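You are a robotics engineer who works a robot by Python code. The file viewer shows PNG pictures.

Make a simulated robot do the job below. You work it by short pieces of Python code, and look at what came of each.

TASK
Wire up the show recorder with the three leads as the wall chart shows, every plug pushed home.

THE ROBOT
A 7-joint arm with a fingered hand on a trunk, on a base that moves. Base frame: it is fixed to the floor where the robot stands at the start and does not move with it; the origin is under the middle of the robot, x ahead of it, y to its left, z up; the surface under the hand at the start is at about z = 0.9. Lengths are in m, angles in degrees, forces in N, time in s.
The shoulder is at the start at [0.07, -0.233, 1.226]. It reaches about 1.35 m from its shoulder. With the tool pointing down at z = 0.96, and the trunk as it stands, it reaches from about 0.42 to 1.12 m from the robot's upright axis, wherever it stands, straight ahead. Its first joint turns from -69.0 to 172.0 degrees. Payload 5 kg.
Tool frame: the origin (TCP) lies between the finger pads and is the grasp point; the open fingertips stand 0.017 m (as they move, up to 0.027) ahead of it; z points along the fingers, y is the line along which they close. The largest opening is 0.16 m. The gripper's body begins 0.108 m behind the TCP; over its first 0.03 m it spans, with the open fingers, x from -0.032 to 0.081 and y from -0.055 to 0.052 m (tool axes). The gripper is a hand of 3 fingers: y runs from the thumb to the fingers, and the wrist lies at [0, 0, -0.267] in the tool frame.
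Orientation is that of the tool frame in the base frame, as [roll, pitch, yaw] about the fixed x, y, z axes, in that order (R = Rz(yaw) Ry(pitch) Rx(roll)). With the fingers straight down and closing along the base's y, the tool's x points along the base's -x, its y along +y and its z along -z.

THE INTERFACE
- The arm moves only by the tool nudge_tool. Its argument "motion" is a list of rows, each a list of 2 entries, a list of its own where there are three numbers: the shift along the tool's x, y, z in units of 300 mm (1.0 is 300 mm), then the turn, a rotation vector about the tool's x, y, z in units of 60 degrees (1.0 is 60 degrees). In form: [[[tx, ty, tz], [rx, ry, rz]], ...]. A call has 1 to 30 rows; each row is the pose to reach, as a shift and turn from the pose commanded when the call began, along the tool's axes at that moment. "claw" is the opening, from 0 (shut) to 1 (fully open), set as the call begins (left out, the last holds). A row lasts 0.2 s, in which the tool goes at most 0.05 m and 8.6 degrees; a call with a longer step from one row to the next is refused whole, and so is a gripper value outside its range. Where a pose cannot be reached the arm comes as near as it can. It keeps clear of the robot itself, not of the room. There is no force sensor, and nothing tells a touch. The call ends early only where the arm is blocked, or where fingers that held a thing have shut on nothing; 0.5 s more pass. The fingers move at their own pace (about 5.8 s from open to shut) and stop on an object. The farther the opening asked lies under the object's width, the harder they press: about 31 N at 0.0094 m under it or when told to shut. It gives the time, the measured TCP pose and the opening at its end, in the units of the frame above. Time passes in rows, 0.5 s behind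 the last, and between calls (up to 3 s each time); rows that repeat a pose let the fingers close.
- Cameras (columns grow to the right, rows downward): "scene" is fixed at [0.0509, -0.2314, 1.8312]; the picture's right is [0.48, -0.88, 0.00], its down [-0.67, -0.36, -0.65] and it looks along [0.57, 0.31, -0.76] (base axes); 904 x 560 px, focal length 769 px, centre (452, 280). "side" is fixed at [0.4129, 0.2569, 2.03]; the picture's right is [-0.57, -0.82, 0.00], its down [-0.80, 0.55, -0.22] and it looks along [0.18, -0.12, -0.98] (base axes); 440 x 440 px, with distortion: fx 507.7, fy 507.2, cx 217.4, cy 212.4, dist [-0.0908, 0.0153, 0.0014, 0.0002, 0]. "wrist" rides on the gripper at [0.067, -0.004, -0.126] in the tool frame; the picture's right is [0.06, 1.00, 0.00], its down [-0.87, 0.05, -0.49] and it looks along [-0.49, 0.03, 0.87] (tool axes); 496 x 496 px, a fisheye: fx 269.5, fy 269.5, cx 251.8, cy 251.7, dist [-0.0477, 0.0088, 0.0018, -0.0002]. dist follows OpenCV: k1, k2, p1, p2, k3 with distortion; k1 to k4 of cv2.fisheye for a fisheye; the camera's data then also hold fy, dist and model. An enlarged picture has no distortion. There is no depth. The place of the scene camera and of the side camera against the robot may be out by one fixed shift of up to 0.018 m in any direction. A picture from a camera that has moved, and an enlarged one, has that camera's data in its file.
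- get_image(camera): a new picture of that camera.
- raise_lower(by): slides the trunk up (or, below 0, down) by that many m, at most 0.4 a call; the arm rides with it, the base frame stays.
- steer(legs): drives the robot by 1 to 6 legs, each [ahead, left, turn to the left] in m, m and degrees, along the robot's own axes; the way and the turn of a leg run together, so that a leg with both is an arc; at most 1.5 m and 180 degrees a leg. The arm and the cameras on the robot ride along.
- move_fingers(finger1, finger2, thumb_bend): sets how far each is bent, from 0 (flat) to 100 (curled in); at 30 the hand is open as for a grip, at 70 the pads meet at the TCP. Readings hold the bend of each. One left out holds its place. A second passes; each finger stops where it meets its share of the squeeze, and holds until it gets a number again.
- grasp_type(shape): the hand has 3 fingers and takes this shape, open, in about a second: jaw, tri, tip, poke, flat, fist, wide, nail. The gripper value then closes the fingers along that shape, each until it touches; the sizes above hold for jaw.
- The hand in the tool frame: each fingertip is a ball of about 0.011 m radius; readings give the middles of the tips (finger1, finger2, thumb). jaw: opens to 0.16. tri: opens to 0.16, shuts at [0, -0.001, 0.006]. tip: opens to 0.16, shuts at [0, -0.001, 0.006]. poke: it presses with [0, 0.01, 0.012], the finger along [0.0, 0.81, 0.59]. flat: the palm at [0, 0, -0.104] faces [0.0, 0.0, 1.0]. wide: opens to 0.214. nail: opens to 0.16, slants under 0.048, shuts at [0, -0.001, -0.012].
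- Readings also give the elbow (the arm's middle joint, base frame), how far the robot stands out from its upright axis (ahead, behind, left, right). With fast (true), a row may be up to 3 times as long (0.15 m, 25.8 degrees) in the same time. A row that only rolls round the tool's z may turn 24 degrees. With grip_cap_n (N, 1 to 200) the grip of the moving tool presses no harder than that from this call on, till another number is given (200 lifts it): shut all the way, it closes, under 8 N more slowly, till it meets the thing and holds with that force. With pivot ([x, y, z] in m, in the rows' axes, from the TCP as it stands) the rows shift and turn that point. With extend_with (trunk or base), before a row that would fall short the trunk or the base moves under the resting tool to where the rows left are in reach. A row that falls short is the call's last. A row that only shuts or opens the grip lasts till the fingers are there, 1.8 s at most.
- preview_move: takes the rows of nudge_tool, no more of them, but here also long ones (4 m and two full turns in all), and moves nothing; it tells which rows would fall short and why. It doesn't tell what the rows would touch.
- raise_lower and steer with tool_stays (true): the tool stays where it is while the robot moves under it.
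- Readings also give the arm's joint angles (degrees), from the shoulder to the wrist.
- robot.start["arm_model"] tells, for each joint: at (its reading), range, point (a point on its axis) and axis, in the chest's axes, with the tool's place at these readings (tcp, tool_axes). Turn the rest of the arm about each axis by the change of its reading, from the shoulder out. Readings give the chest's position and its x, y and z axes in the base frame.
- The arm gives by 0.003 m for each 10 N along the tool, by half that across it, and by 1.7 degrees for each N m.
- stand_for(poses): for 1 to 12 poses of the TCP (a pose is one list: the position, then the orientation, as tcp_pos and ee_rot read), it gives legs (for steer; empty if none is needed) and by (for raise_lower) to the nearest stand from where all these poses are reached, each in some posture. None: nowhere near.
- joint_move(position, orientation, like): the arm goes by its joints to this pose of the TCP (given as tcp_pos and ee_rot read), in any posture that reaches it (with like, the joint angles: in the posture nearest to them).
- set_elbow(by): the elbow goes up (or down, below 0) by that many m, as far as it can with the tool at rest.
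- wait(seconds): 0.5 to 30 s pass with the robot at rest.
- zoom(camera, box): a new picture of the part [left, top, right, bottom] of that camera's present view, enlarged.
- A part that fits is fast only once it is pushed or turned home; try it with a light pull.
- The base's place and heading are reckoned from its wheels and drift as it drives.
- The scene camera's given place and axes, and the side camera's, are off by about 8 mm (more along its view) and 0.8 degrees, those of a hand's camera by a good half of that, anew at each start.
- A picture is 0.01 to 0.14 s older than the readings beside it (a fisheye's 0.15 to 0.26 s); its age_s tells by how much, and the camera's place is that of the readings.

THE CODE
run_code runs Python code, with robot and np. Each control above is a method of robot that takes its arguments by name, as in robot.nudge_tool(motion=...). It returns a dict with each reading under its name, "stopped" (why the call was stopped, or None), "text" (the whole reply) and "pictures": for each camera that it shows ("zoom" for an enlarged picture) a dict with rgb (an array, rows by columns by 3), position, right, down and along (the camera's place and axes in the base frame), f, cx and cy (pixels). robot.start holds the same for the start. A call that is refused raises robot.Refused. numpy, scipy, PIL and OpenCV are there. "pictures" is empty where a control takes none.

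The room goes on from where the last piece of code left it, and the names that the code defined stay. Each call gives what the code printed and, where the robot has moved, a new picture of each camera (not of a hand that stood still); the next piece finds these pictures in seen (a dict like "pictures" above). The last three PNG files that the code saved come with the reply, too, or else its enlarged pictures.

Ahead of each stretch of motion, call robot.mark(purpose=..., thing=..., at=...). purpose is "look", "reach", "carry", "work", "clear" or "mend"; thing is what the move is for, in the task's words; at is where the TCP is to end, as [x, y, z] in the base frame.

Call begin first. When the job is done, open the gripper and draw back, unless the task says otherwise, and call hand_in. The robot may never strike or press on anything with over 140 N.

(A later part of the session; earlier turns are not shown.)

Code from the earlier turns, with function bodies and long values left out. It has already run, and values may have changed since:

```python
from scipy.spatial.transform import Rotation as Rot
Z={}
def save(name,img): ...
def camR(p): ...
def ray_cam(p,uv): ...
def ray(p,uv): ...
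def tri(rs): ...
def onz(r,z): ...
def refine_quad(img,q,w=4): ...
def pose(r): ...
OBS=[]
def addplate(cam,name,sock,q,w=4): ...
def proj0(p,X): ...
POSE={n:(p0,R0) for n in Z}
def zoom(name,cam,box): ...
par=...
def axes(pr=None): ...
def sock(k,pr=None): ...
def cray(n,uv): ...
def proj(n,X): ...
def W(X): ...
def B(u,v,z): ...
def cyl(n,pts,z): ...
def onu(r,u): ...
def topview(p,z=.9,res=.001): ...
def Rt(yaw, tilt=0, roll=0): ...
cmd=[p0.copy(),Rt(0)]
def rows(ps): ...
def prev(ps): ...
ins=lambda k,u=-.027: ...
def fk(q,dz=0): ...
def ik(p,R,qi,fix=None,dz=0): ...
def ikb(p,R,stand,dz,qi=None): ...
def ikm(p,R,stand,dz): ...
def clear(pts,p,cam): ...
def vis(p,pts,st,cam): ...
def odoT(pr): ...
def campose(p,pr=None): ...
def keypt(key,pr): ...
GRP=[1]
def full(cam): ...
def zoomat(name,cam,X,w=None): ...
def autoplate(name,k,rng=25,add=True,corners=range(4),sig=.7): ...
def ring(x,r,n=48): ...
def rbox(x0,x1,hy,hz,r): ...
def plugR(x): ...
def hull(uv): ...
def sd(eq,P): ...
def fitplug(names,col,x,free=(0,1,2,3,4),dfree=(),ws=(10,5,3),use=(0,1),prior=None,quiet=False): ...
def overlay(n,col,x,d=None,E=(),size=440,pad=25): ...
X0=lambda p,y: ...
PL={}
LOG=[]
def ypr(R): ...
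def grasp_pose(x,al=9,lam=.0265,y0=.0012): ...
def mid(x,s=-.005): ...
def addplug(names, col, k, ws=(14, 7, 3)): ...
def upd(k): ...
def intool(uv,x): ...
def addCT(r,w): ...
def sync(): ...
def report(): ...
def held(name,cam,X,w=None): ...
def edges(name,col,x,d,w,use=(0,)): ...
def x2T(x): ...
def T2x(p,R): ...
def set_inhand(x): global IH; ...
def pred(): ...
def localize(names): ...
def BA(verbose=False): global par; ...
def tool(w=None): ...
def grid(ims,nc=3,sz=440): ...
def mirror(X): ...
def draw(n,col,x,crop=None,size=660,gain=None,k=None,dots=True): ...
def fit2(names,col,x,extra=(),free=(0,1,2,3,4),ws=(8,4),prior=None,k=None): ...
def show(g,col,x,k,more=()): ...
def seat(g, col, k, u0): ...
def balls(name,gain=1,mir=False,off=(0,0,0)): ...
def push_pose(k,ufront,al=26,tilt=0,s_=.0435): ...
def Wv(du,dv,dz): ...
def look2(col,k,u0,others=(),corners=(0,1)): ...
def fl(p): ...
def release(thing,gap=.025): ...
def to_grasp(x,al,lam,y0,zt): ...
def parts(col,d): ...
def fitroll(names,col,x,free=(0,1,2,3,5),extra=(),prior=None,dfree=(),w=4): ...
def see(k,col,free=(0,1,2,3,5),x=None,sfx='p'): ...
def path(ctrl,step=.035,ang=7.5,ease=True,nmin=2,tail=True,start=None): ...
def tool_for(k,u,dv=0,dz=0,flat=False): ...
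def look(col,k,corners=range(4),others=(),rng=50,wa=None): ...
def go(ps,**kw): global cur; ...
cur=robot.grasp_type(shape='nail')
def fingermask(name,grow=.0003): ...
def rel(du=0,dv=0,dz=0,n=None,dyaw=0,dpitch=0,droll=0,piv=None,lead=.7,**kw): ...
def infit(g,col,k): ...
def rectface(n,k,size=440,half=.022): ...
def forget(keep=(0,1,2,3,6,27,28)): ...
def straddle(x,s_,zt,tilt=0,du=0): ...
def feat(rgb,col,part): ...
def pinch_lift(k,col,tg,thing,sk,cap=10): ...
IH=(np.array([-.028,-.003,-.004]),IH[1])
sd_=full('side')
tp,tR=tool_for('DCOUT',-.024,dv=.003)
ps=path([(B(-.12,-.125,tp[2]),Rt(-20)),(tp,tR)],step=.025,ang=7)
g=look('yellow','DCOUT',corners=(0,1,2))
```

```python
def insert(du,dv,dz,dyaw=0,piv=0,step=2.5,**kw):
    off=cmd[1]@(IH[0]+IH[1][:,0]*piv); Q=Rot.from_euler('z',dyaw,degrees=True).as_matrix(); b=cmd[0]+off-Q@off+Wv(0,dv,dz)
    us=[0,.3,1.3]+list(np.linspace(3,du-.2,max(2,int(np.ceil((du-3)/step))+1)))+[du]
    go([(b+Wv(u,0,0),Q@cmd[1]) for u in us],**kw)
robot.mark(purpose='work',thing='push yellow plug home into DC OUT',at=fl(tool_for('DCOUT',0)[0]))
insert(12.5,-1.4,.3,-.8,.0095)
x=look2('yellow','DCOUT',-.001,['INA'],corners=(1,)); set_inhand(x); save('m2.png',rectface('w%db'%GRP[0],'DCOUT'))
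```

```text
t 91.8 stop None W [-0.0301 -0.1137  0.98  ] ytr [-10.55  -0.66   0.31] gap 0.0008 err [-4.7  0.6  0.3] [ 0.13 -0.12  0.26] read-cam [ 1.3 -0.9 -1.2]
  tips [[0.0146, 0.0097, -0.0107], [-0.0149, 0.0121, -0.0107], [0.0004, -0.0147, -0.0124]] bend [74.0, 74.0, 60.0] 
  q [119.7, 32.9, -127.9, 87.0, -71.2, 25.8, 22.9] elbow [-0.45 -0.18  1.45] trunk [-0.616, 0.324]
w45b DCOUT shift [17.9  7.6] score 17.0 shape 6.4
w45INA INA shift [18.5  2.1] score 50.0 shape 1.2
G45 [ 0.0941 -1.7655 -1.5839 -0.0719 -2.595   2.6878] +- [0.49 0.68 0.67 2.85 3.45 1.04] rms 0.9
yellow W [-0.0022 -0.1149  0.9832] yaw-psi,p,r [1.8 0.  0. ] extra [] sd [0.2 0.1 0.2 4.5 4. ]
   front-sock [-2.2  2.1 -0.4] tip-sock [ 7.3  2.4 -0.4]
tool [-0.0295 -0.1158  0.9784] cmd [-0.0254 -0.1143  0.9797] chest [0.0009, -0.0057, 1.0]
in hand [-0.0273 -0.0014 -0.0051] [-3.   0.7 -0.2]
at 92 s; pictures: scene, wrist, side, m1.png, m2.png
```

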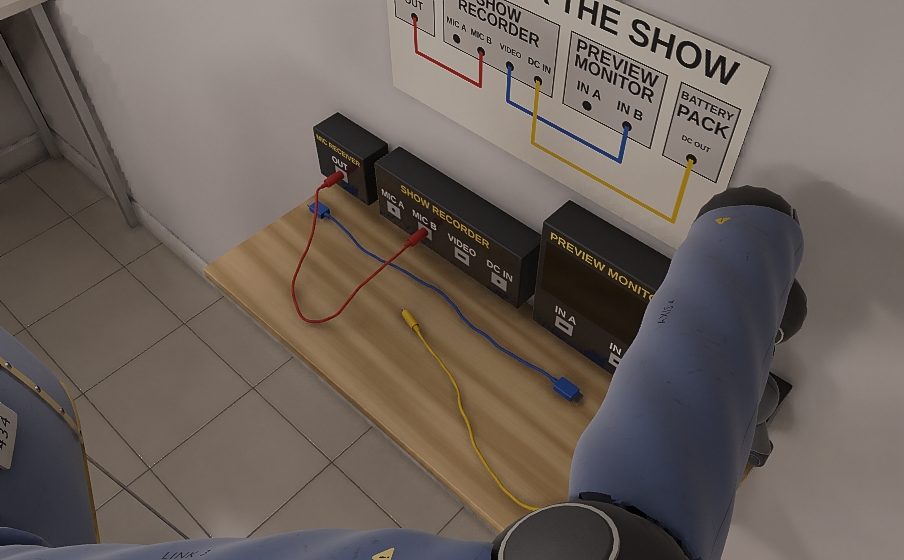

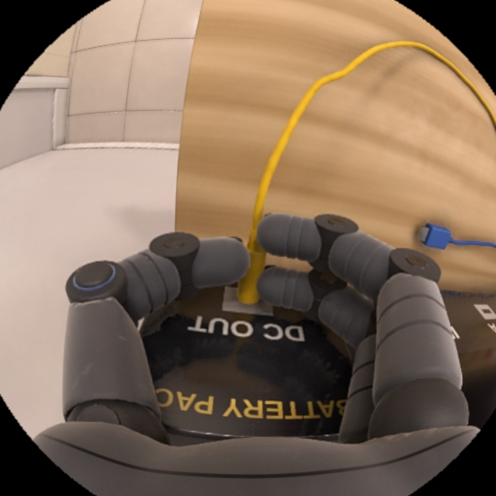

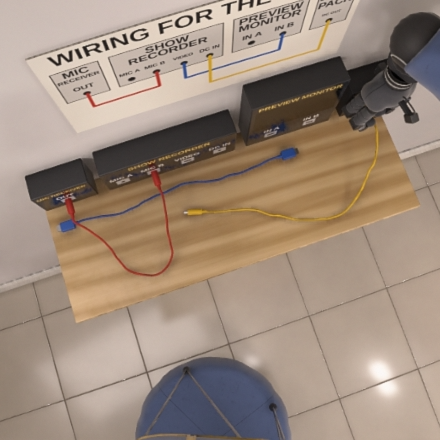

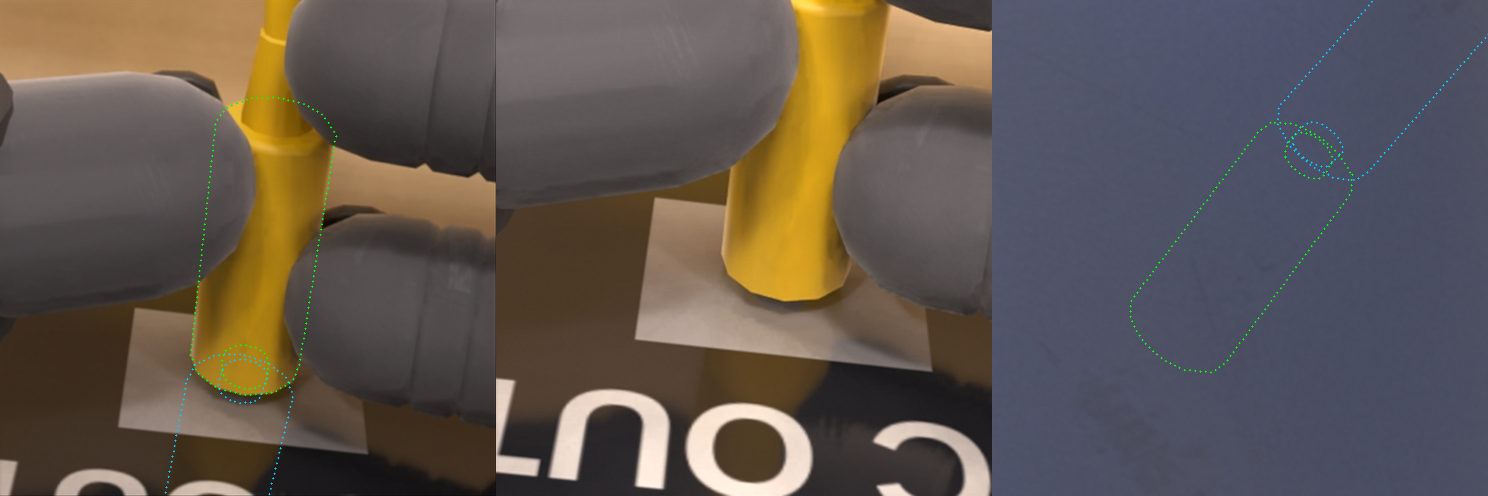

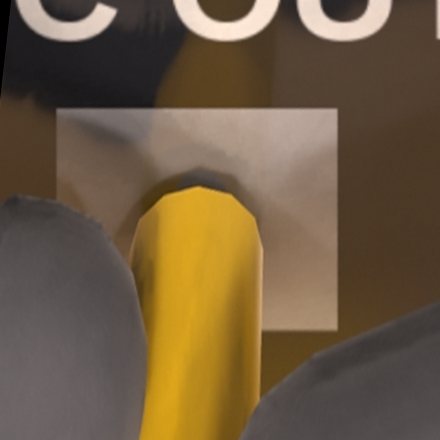

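```python
def flush(k):
    g='w%db'%GRP[0]; held(g,'wrist',sock(k)-axes()[0]*.004); im=rectface(g,k); print('tool',W(tool()[0]),'cmd',W(cmd[0]),'chest',cur['chest axes'][2]); return im
rel(5,.5,0,n=4); i1=flush('DCOUT'); save('m1.png',grid([i1,Z['w%db'%GRP[0]]['rgb']]))
```

```text
t 92.6 stop None W [-0.0271 -0.1154  0.9792] ytr [-10.63  -0.69   0.38] gap 0.0008 err [-6.7 -1.6 -0.5] [ 0.04 -0.14  0.32] read-cam [-0.5  0.1  1.3]
  tips [[0.0146, 0.0097, -0.0107], [-0.0149, 0.0121, -0.0107], [0.0004, -0.0147, -0.0124]] bend [74.0, 74.0, 60.0] 
  q [119.4, 32.5, -127.9, 86.3, -71.3, 26.0, 22.7] elbow [-0.44 -0.18  1.44] trunk [-0.616, 0.324]
tool [-0.0271 -0.1154  0.9792] cmd [-0.0204 -0.1138  0.9797] chest [-0.0004, -0.0053, 1.0]
at 93 s; pictures: scene, wrist, side, m1.png
```

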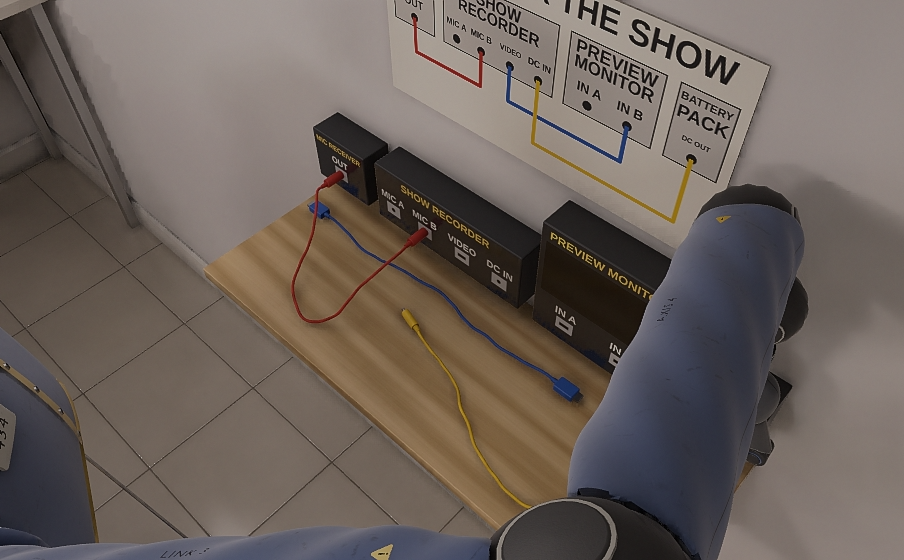

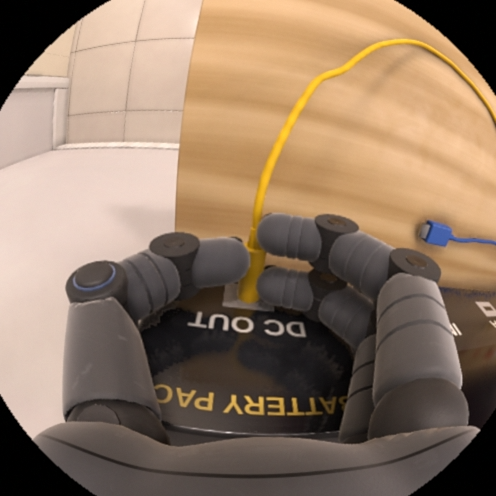

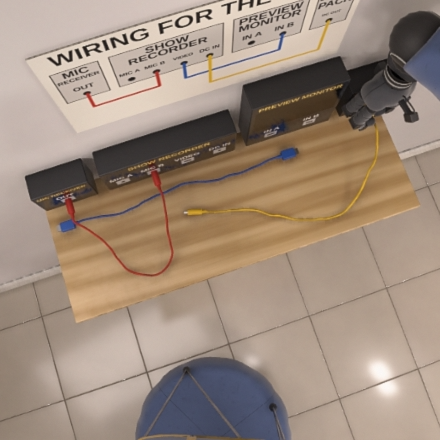

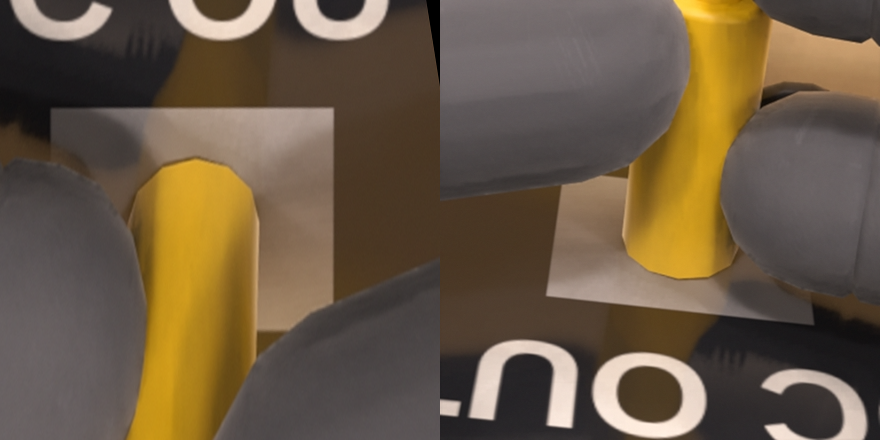

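```python
rel(-8,0,0,n=4); i2=flush('DCOUT')
def locate(k,col,uvF,uvR,cams=('scene','side')):
    sc=full('scene'); z={'red':.907,'yellow':.9052,'blue':.9047}[col]; X=onz(cray(sc,uvF),z); dd=X-onz(cray(sc,uvR),z); ns=[]
    for c in cams: ns.append(c[:2]+k+str(GRP[0])); zoomat(ns[-1],c,X-dd/2)
    x,d,i=fitplug(ns,col,np.r_[X,np.arctan2(dd[1],dd[0]),0,0],free=(0,1,3),ws=(20,12,6,3),use=(0,)); PL[k]=x; return i
i=locate('yL','yellow',(407,313),(416,328))
save('m1.png',grid([i1,i2]+i,2))
```

```text
t 93.5 stop None W [-0.0276 -0.1144  0.9798] ytr [-10.6   -0.49   0.34] gap 0.0007 err [ 0.8 -0.6  0.1] [0.07 0.06 0.28] read-cam [ 0.4 -0.3 -0.2]
  tips [[0.0146, 0.0097, -0.0107], [-0.0149, 0.0121, -0.0107], [0.0004, -0.0147, -0.0124]] bend [74.0, 74.0, 60.0] 
  q [119.7, 33.0, -127.6, 87.1, -71.3, 25.6, 23.1] elbow [-0.44 -0.18  1.45] trunk [-0.616, 0.324]
tool [-0.0276 -0.1144  0.9798] cmd [-0.0284 -0.1138  0.9797] chest [0.0016, -0.0062, 1.0]
yellow front [0.6505 0.1637 0.9052] W [-0.0907  0.3324  0.9052] ypr [57.7  0.   0. ] dims [0.0065 0.0323 0.0027 0.0095] med 0.26 n 175
at 94 s; pictures: scene, wrist, side, m1.png
```

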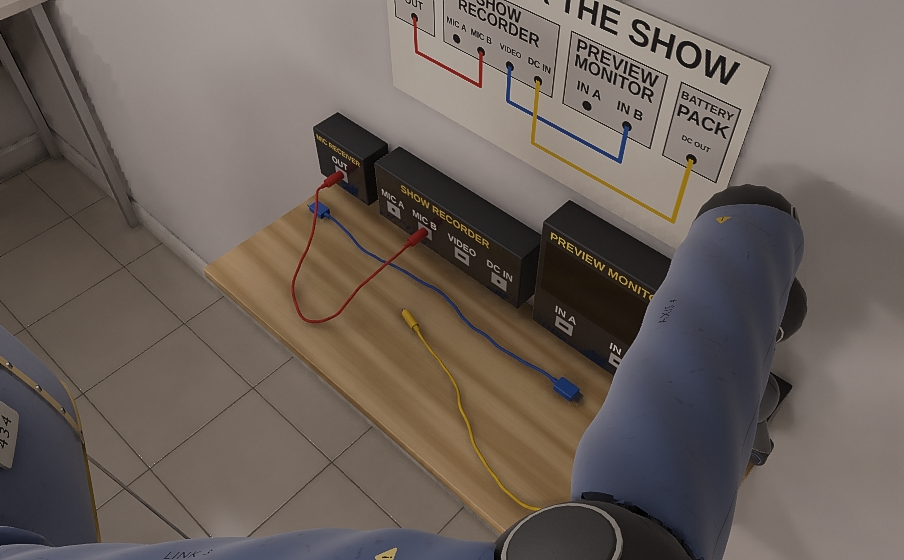

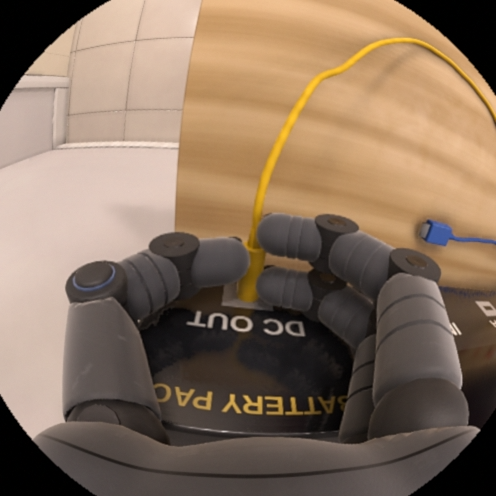

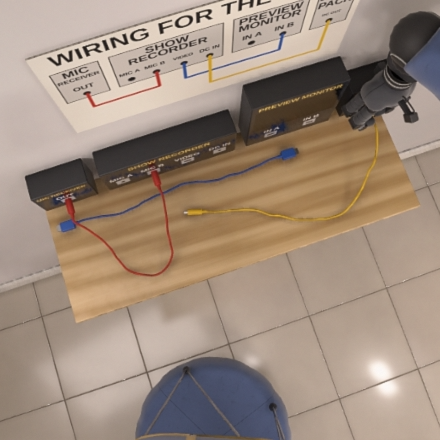

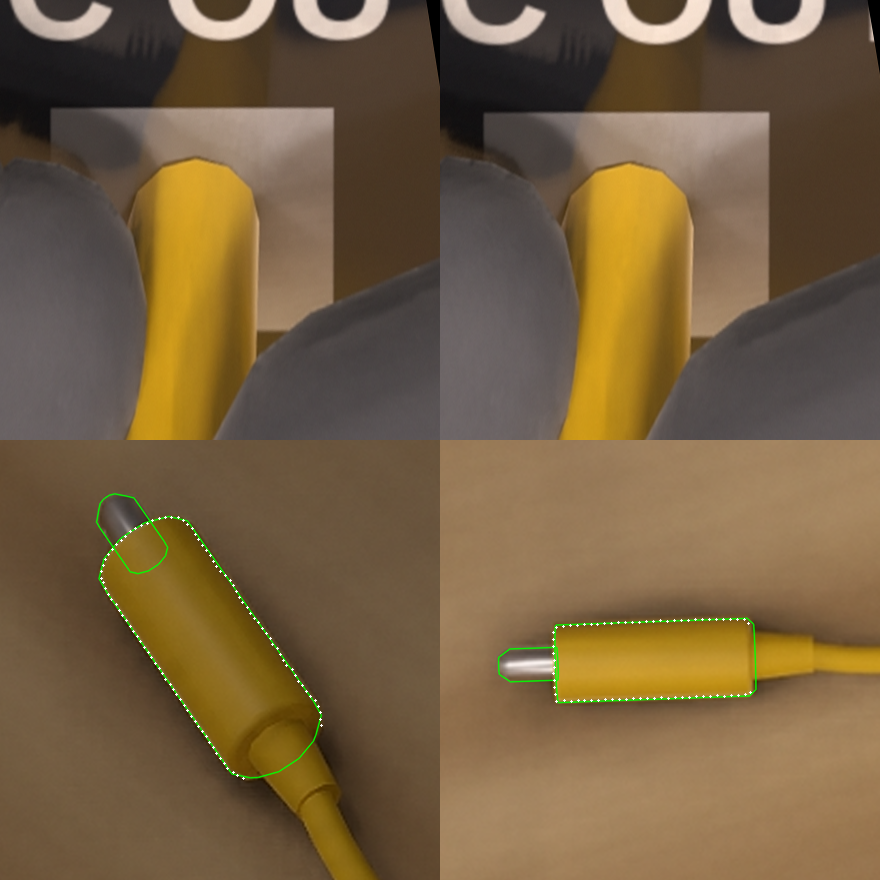

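```python
release('yellow plug in DC OUT',.022); forget((0,1,2,3,6,27,28,35,43))
gp,gR=grasp_pose(PL['yL'],6.5,.0275,.001); hp=np.r_[gp[:2],.926]
ps=path([(B(-.085,-.10,1.04),Rt(-8)),(B(-.13,.29,1.01),Rt(55)),(hp+[0,0,.03],gR),(hp,gR)],step=.045,ang=8); print(len(ps),W(hp),prev(ps))
robot.mark(purpose='reach',thing='yellow lead, left plug',at=fl(np.r_[gp[:2],.902]))
go(ps)
x=see('yL','yellow'); PL['yL']=x
```

```text
t 95.2 stop None W [-0.0347 -0.1142  1.0067] ytr [-10.64  -0.49   0.29] gap 0.0209 err [ 0.7 -0.4  1. ] [0.03 0.06 0.23] read-cam [-0.6 -0.5  0.5]
  tips [[0.0151, 0.0204, -0.0115], [-0.0152, 0.0214, -0.0123], [0.0003, -0.0227, -0.013]] bend [70.0, 70.0, 55.0] 
  q [122.1, 33.2, -128.2, 87.8, -72.3, 27.2, 22.7] elbow [-0.46 -0.18  1.46] trunk [-0.616, 0.324]
16 [-0.0976  0.3059  0.926 ] every row is in reach
fingertips at the last pose, as now bent (base frame): [[0.61, 0.136, 0.937], [0.623, 0.163, 0.938], [0.656, 0.13, 0.939]]
t 98.6 stop None W [-0.0991  0.3054  0.9264] ytr [64.09 -0.08  0.29] gap 0.0209 err [-1.5 -0.5  0.4] [-0.15 -0.08  0.29] read-cam [0.3 0.3 0.8]
  tips [[0.0151, 0.0204, -0.0115], [-0.0152, 0.0214, -0.0123], [0.0003, -0.0227, -0.013]] bend [70.0, 70.0, 55.0] 
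  q [119.1, 11.4, -118.1, 112.8, -59.5, 18.2, -2.7] elbow [-0.31 -0.01  1.48] trunk [-0.616, 0.324]
['w49p'] cost [3.2 3.2 3.2 3.2] 123 W [-0.0897  0.3306  0.905 ] ypr [57.7  0.  10.2] [0.0065 0.0323 0.0027 0.0095]
age 0.224 tool [-0.0991  0.3054  0.9264] front in tool [-0.0265 -0.0048  0.0213] alpha 6.4
at 99 s; pictures: scene, wrist, side, m1.png
```

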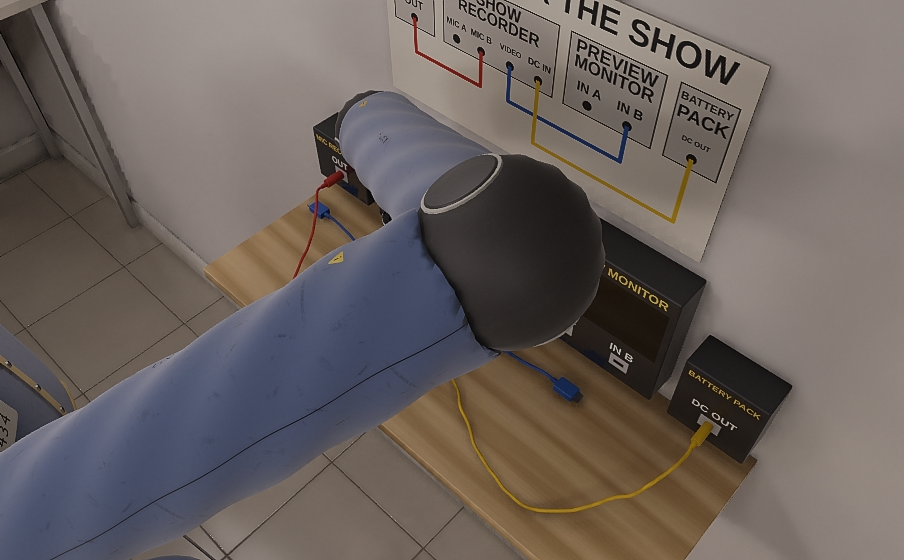

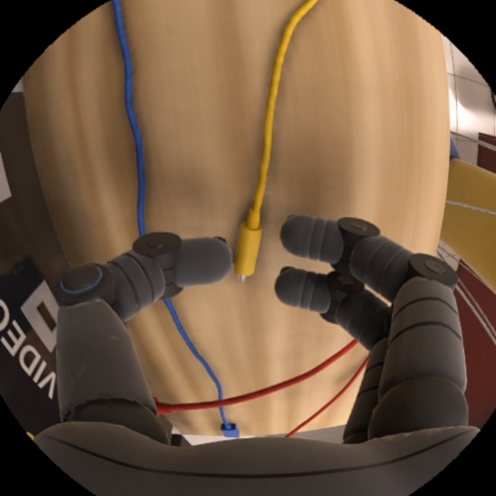

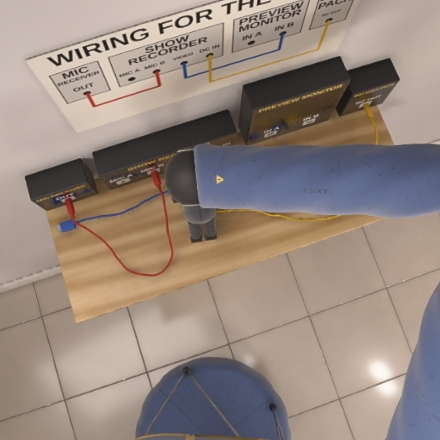

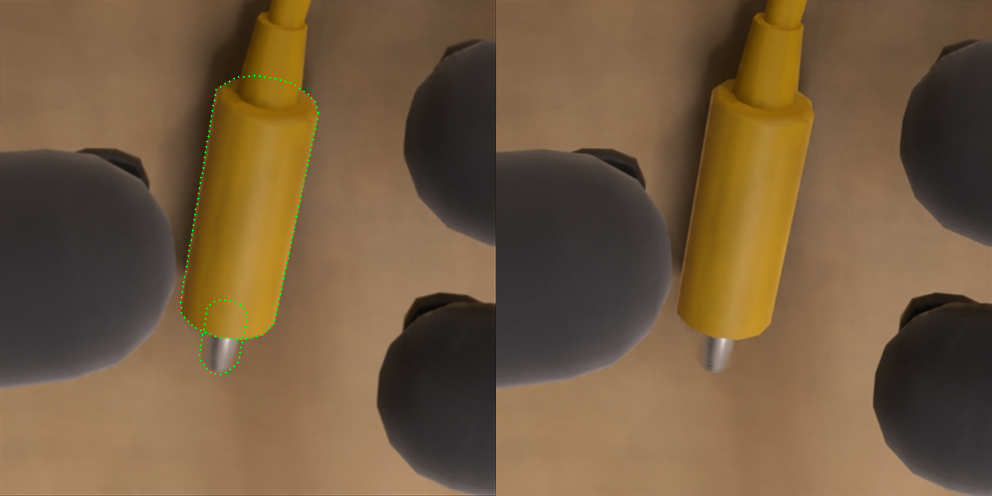

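```python
go(path([to_grasp(x,6.5,.0275,.0005,-.003)],step=.012))
x=see('yL','yellow'); PL['yL']=x; print(cur['chest axes'][2],LOG[-2]['chest axes'][2])
tg=to_grasp(x,6.5,.0275,.0005,-.0038); print((W(tg[0])-W(cmd[0]))*1000)
assert np.linalg.norm(tg[0]-cmd[0])<.002 and cur['fingertips'][0][1]>.018
x=pinch_lift('yL','yellow',tg,'yellow lead plug to recorder DC IN','DCIN')
```

```text
t 100.1 stop None W [-0.0961  0.3033  0.9014] ytr [64.07 -0.11  0.27] gap 0.0209 err [-0.4 -1.4 -0.2] [-0.27 -0.11  0.27] read-cam [-0.2  1.4  0.6]
  tips [[0.0151, 0.0204, -0.0115], [-0.0152, 0.0214, -0.0123], [0.0003, -0.0227, -0.013]] bend [70.0, 70.0, 55.0] 
  q [117.1, 11.1, -119.0, 112.2, -59.0, 16.2, -3.1] elbow [-0.3  -0.02  1.46] trunk [-0.616, 0.324]
['w50p'] cost [5.6 5.6 5.6 5.6] 123 W [-0.0901  0.3302  0.9046] ypr [57.7  0.   9.4] [0.0065 0.0323 0.0027 0.0095]
age 0.228 tool [-0.0961  0.3033  0.9014] front in tool [-0.0276 -0.0011 -0.0032] alpha 6.3
[0.0026, -0.0044, 1.0] [0.0025, -0.0043, 1.0]
[-1.369   0.5252 -0.6981]
t 102.0 stop None W [-0.098   0.3045  0.901 ] ytr [64.09 -0.01  0.21] gap 0.0035 err [-0.9 -0.7  0. ] [-0.26 -0.01  0.21] read-cam [0.2 0.8 0. ]
  tips [[0.0145, 0.0112, -0.0124], [-0.015, 0.0125, -0.0122], [0.0001, -0.0149, -0.0129]] bend [74.0, 74.0, 60.0] 
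  q [117.0, 11.1, -119.0, 112.4, -59.0, 16.1, -2.9] elbow [-0.3  -0.02  1.46] trunk [-0.616, 0.324]
['w51p'] cost [2.2 2.2 2.2 5.3] 49 W [-0.0909  0.3307  0.906 ] ypr [59.5 -1.3  9.7] [0.0065 0.0323 0.0027 0.0095]
age 0.217 tool [-0.098   0.3045  0.901 ] front in tool [-0.027  -0.0022 -0.0051] alpha 4.6
in hand [-0.027  -0.0022 -0.0051] [-4.6 -1.3  9.5]
[0.0023, -0.0043, 1.0]
t 103.6 stop None W [-0.0973  0.3046  0.9359] ytr [64.04  0.01  0.11] gap 0.0028 err [-0.3 -0.6 -1. ] [-0.3   0.01  0.11] read-cam [-2.   0.8  1.7]
  tips [[0.0148, 0.0097, -0.0119], [-0.015, 0.0125, -0.0122], [0.0001, -0.0149, -0.0129]] bend [74.0, 74.0, 60.0] 
  q [119.7, 11.7, -117.8, 112.6, -59.8, 19.0, -3.0] elbow [-0.32 -0.01  1.48] trunk [-0.616, 0.324]
['w52p'] cost [12.2 10.4 10.4 10.4] 49 W [-0.0892  0.3395  0.9314] ypr [60.   4.9 14.5] [0.0065 0.0323 0.0027 0.0095]
age 0.221 tool [-0.0973  0.3046  0.9359] front in tool [-0.0358 -0.0017  0.0045] alpha 4.0
in hand [-0.0358 -0.0017  0.0045] [-4.   4.9 14.4]
at 104 s; pictures: scene, wrist, side, m1.png
```

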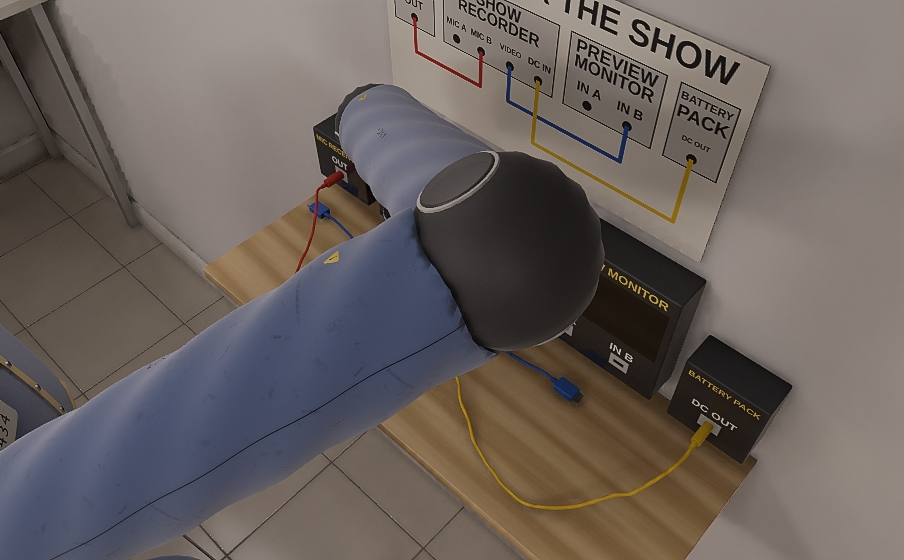

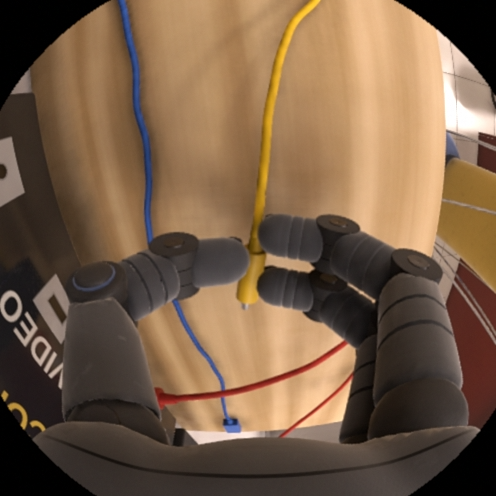

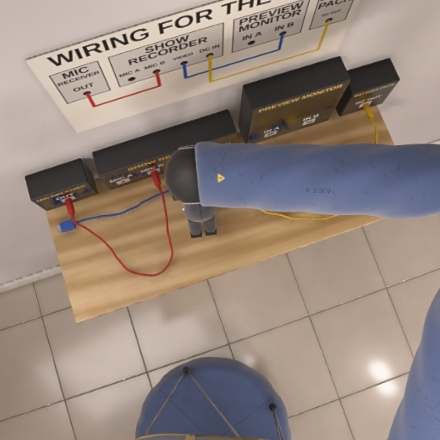

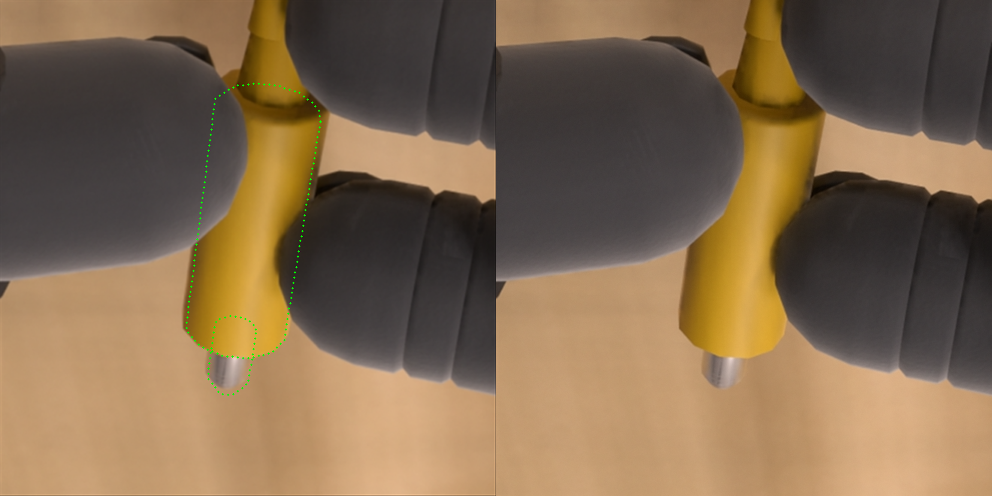

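```python
def mkIH(p,al,pitch,roll=0): return (np.array(p),np.diag([-1,1,-1.])@plugR(np.r_[0,0,0,np.radians([-al,pitch,roll])]))
IH=mkIH([-.0273,-.0015,-.005],4,1)
tp,tR=tool_for('DCIN',-.023,dv=.001); print(W(tp),ypr(tR))
ps=path([(B(-.105,.29,.975),Rt(45)),(B(-.095,.23,tp[2]),Rt(0)),(tp,tR)],step=.02,ang=7); print(len(ps),prev(ps))
go(ps,grip_cap_n=16)
g=look('yellow','DCIN',others=['INA']); x=infit(g,'yellow','DCIN')
```

```text
[-0.0504  0.2271  0.9787] [-11.5852  -0.9976   0.0698]
16 every row is in reach
fingertips at the last pose, as now bent (base frame): [[0.648, 0.065, 0.991], [0.677, 0.06, 0.99], [0.657, 0.037, 0.991]]
t 106.8 stop None W [-0.0514  0.2262  0.9791] ytr [-11.27  -1.15   0.24] gap 0.0017 err [-0.9 -0.9  0.4] [ 0.32 -0.15  0.17] read-cam [ 1.6 -0.7 -0.8]
  tips [[0.0148, 0.0097, -0.0119], [-0.0155, 0.0117, -0.0106], [0.0001, -0.0149, -0.0129]] bend [74.0, 74.0, 60.0] 
  q [117.5, 17.5, -113.8, 104.6, -69.5, 22.4, 59.0] elbow [-0.34 -0.06  1.47] trunk [-0.616, 0.324]
w53b DCIN shift [ 4.1 10.6] score 50.0 shape 1.5
w53INA INA shift [11.2 -5.9] score 13.0 shape 5.7
G53 [ -1.5766  -0.1676  -0.0191   0.3368  -4.9579 -15.1668] +- [0.46 0.49 0.38 2.85 2.89 1.46] rms 4.57
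tool [-0.0528  0.2249  0.979 ] cmd [-0.0504  0.2271  0.9787] chest [0.0024, -0.0049, 1.0]
yellow W [-0.0246  0.2256  0.9824] yaw-psi,p,r [ 1.   0.  -0.5] extra [] sd [ 0.6  0.2  0.6  7.1 31.9]
['w53a'] cost [2.8 2.8 2.8 2.8] 50 W [-0.0253  0.2256  0.983 ] ypr [-14.1  -2.    9.2] [0.0065 0.0323 0.0027 0.0095]
in hand [-0.0274 -0.0018 -0.0045] [-3.5 -0.9  9.7]
   front-sock [-25.3  -0.9  -0.6] tip-sock [-15.8  -0.7  -0.9] yaw err 1.5
at 107 s; pictures: scene, wrist, side, m1.png
```

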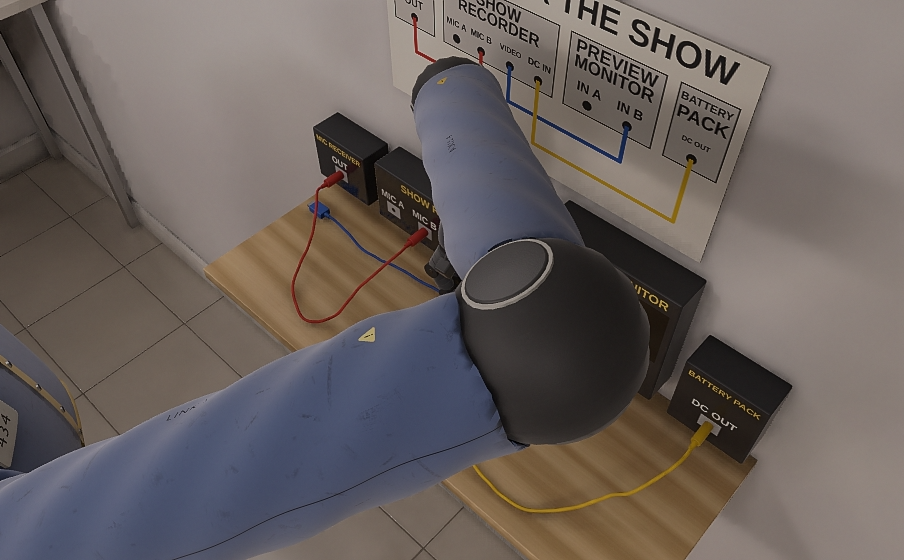

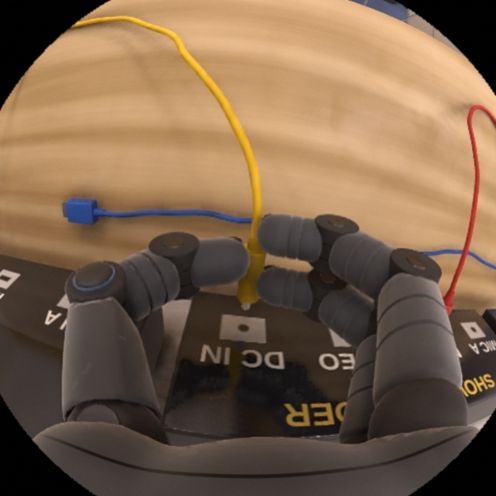

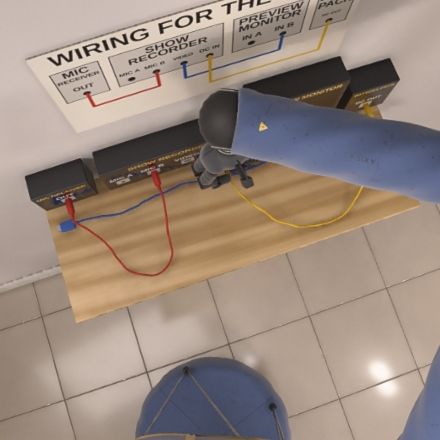

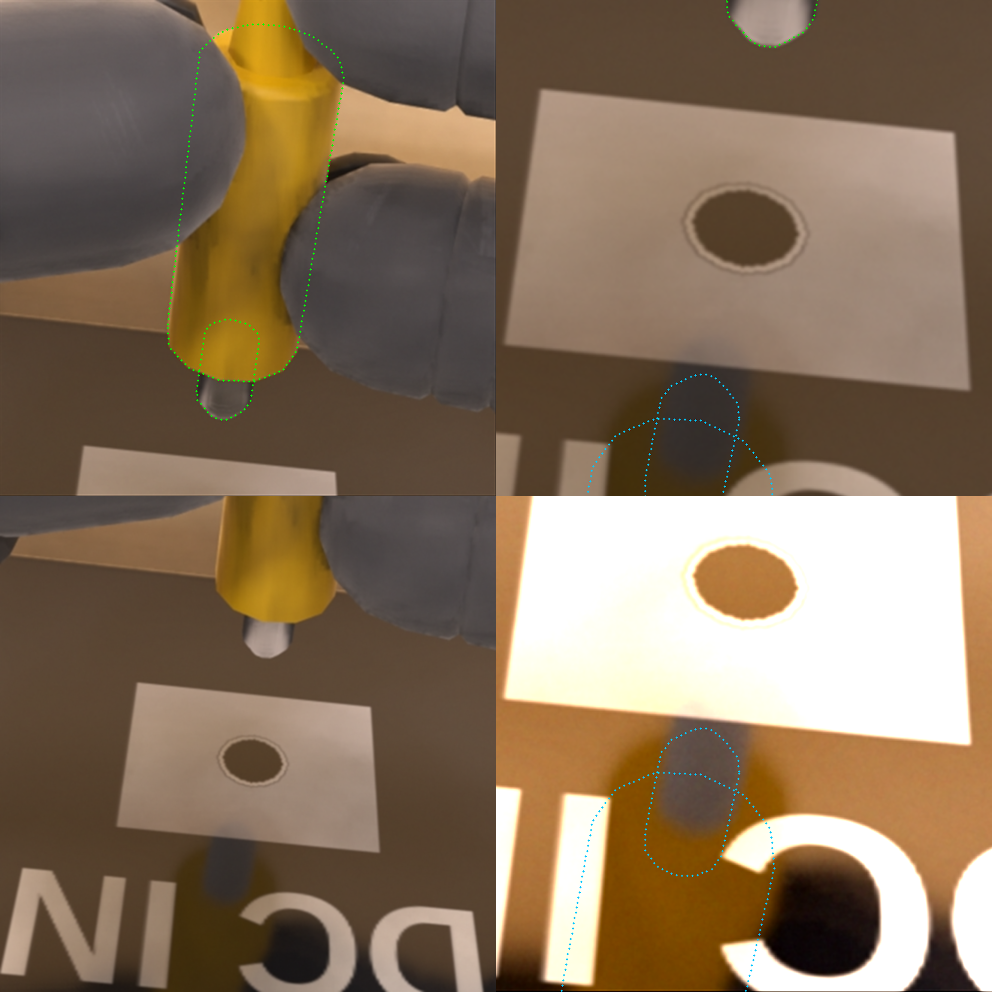

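```python
OBS[:]=[o for o in OBS if o[1]!='w53INA']; par['G53'][:]=0
zoomat('w53MICA','wrist',sock('MICA')); autoplate('w53MICA','MICA',40); zoomat('w53bR','wrist',mid(PL['bR'],-.016)); addplug(['w53bR'],'blue','bR')
localize([]); POSE['w53a']=tool(); x=infit(g,'yellow','DCIN')
held('d53','side',mid(x,-.016)); held('w53c','wrist',sock('DCIN')+[0,0,.025],150)
save('m2.png',grid([draw('d53','yellow',x),balls('w53c',2,True,off=(0,0,-.018))],2,600))
```

```text
w53MICA MICA shift [7.  7.4] score 50.0 shape 1.4
w53bR bR d mm [0.2 0.5 0. ] yaw -105.7
G53 [-0.5167 -0.1355 -1.2592 -0.4192 -2.7236 -3.3819] +- [0.34 0.24 0.23 2.34 0.98 0.53] rms 0.54
yellow W [-0.0242  0.2259  0.9818] yaw-psi,p,r [ 0.9 -1.8  9.6] extra [] sd [ 0.6  0.1  0.5  7.  32.9]
['w53a'] cost [1.  1.  1.  5.9] 49 W [-0.0243  0.2259  0.9819] ypr [-14.7  -1.8   9.8] [0.0065 0.0323 0.0027 0.0095]
in hand [-0.0273 -0.0018 -0.0046] [-3.5 -0.7  9.9]
   front-sock [-24.3  -0.6  -1.7] tip-sock [-14.8  -0.4  -2. ] yaw err 0.9
at 107 s; pictures: m1.png, m2.png
```

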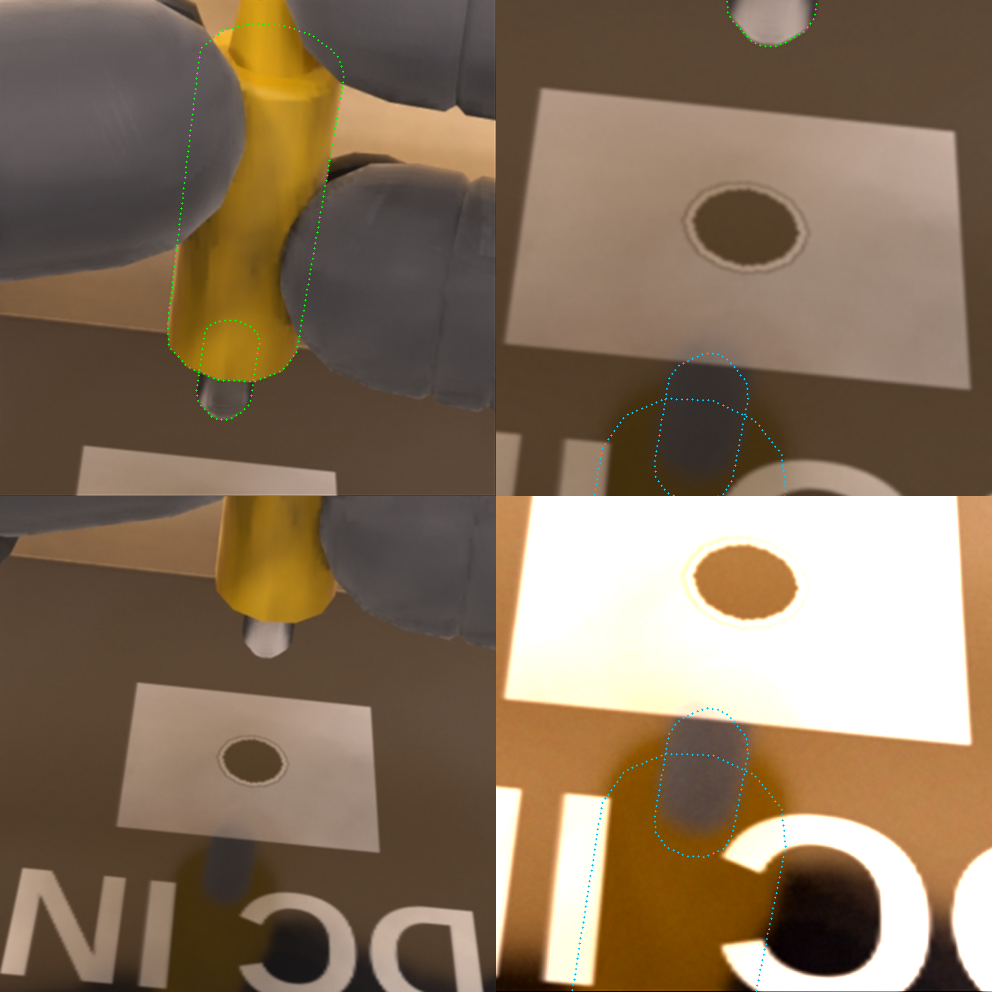

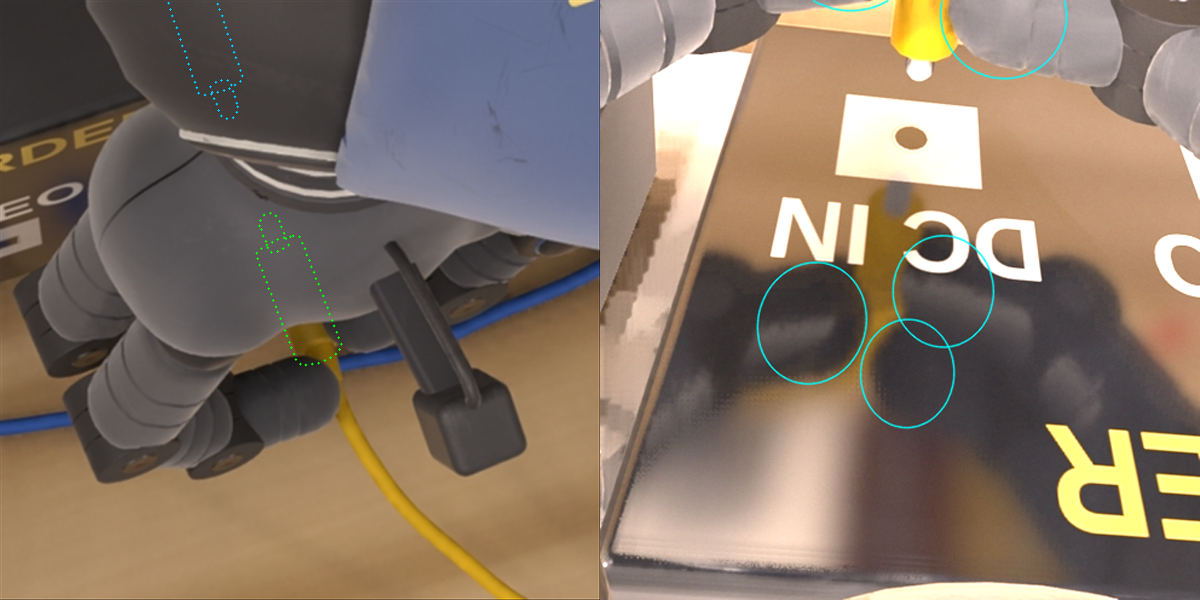

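```python
def look3(col,k,corners=range(4),others=(),plugs=()):
    g='w%d'%GRP[0]
    held(g+'b','wrist',sock(k)-axes()[0]*.004); im=autoplate(g+'b',k,50,corners=corners)
    for o in others: zoomat(g+o,'wrist',sock(o)); autoplate(g+o,o,40)
    for o,c in plugs: zoomat(g+o,'wrist',mid(PL[o],-.016)); addplug([g+o],c,o)
    localize([]); POSE[g+'b']=tool(); held(g+'a','wrist',mid(pred(),-.012)); print('tool',W(tool()[0]),'cmd',W(cmd[0]),'chest',cur['chest axes'][2]); return g
rel(12,.5,2,dpitch=1.6,dyaw=-.8,piv=.0095)
g=look3('yellow','DCIN',(0,1,2),['MICA'],[('bR','blue')]); x=infit(g,'yellow','DCIN')
```

```text
t 107.9 stop None W [-0.0383  0.2274  0.98  ] ytr [-12.12   0.38   0.01] gap 0.0017 err [ 0.  -0.8  0.3] [ 0.27 -0.22  0.05] read-cam [-0.8  1.  -0.8]
  tips [[0.0148, 0.0097, -0.0119], [-0.0155, 0.0117, -0.0106], [0.0001, -0.0149, -0.0129]] bend [74.0, 74.0, 60.0] 
  q [117.3, 17.3, -113.6, 103.9, -69.1, 21.1, 59.7] elbow [-0.34 -0.06  1.46] trunk [-0.616, 0.324]
w54b DCIN shift [12.5 17.9] score 40.0 shape 1.9
w54MICA MICA shift [5.1 5. ] score 50.0 shape 1.0
w54bR bR d mm [2.3 0.8 0. ] yaw -105.4
G54 [-1.9634 -0.7892 -0.7613 -0.1982 -1.1669  2.3885] +- [0.34 0.24 0.21 2.3  0.99 0.47] rms 0.6
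tool [-0.0399  0.2259  0.9793] cmd [-0.0383  0.2281  0.9797] chest [0.0024, -0.0048, 1.0]
yellow W [-0.0125  0.2257  0.984 ] yaw-psi,p,r [-0.2 -0.2  9.9] extra [] sd [ 0.6  0.2  0.5  7.  32.6]
['w54a'] cost [0.7 0.7 0.7 5.8] 49 W [-0.0125  0.2257  0.9839] ypr [-15.8  -0.   10.1] [0.0065 0.0323 0.0027 0.0095]
in hand [-0.0274 -0.0018 -0.0045] [-3.6 -0.4 10.1]
   front-sock [-12.5  -0.8   0.3] tip-sock [-3.  -0.8  0.3] yaw err -0.3
at 108 s; pictures: scene, wrist, side, m1.png
```

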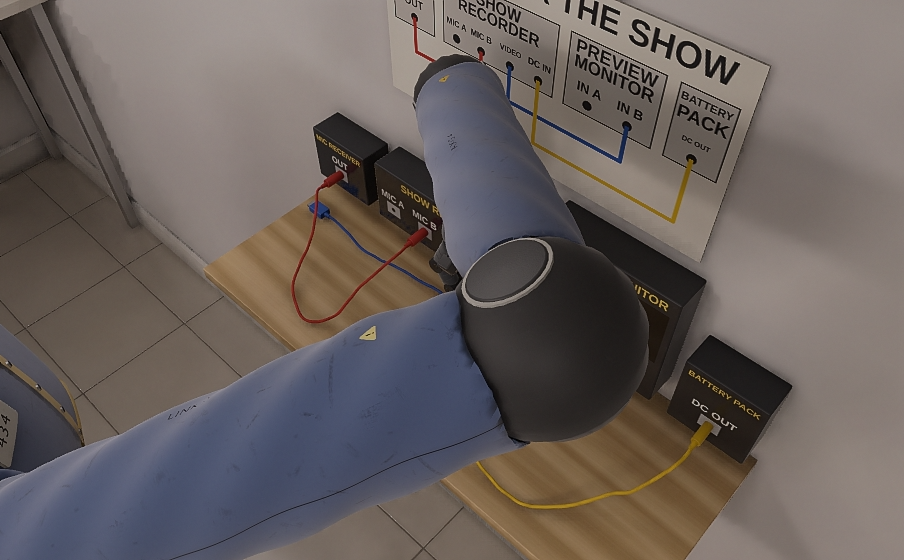

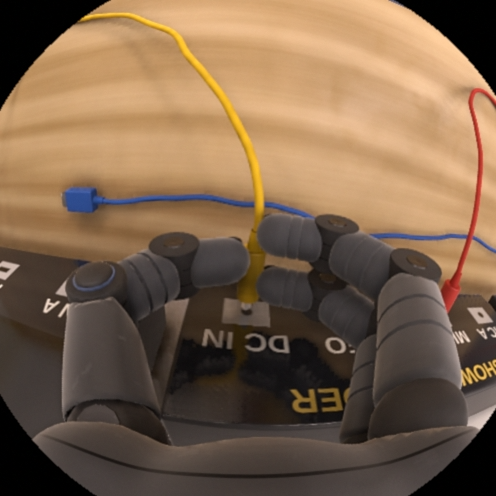

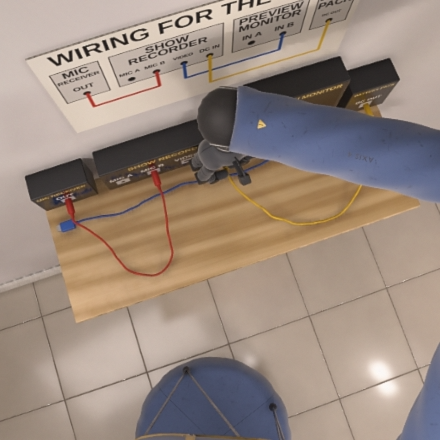

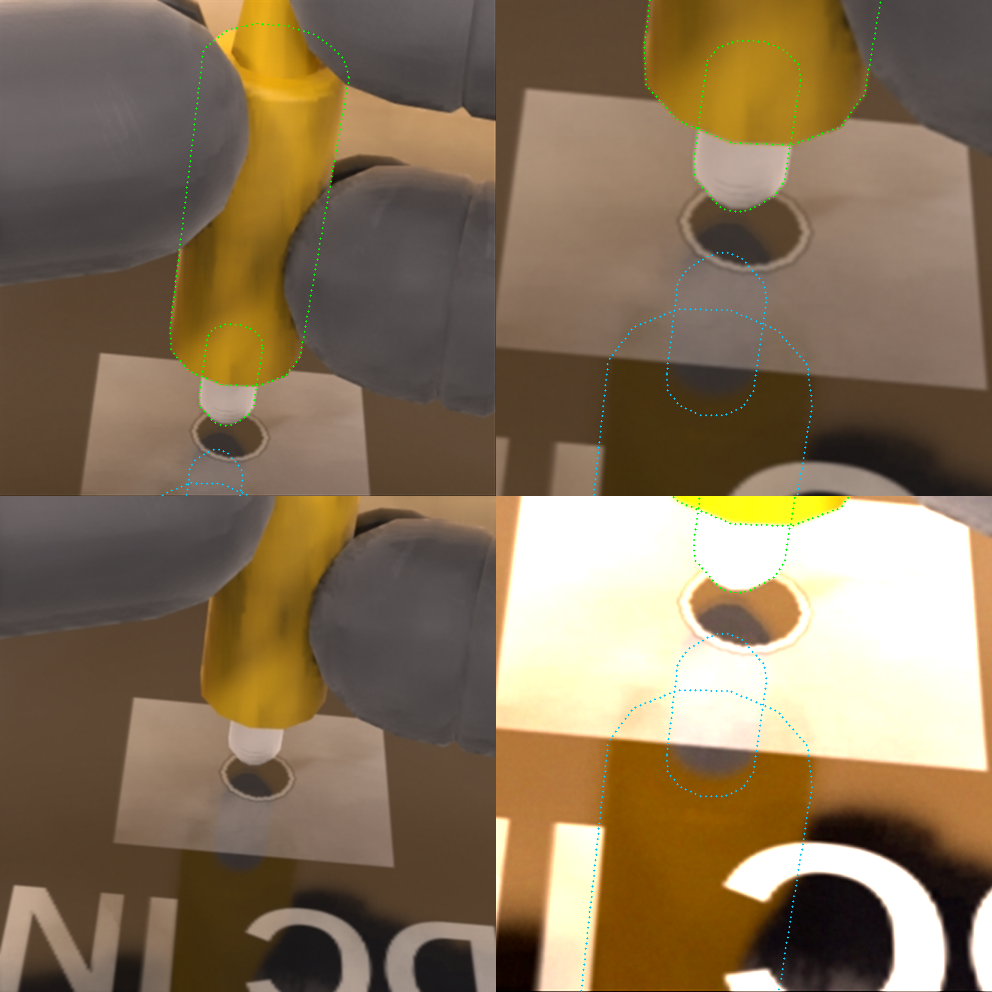

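```python
robot.mark(purpose='work',thing='push yellow plug home into DC IN',at=fl(tool_for('DCIN',0)[0]))
insert(15,.8,.8)
i1=flush('DCIN'); save('m1.png',grid([i1,Z['w%db'%GRP[0]]['rgb']]))
```

```text
t 110.2 stop None W [-0.0285  0.2279  0.9783] ytr [-12.13   0.34   0.08] gap 0.0014 err [-5.2 -1.1 -2.2] [ 0.25 -0.25  0.11] read-cam [0.3 0.5 2.3]
  tips [[0.0148, 0.0097, -0.0119], [-0.0159, 0.0112, -0.0114], [0.0001, -0.0149, -0.0129]] bend [74.0, 74.0, 60.0] 
  q [116.9, 16.4, -113.7, 101.8, -69.3, 21.6, 58.5] elbow [-0.33 -0.06  1.46] trunk [-0.616, 0.324]
tool [-0.0285  0.2279  0.9783] cmd [-0.0233  0.2289  0.9805] chest [0.001, -0.0044, 1.0]
at 110 s; pictures: scene, wrist, side, m1.png
```

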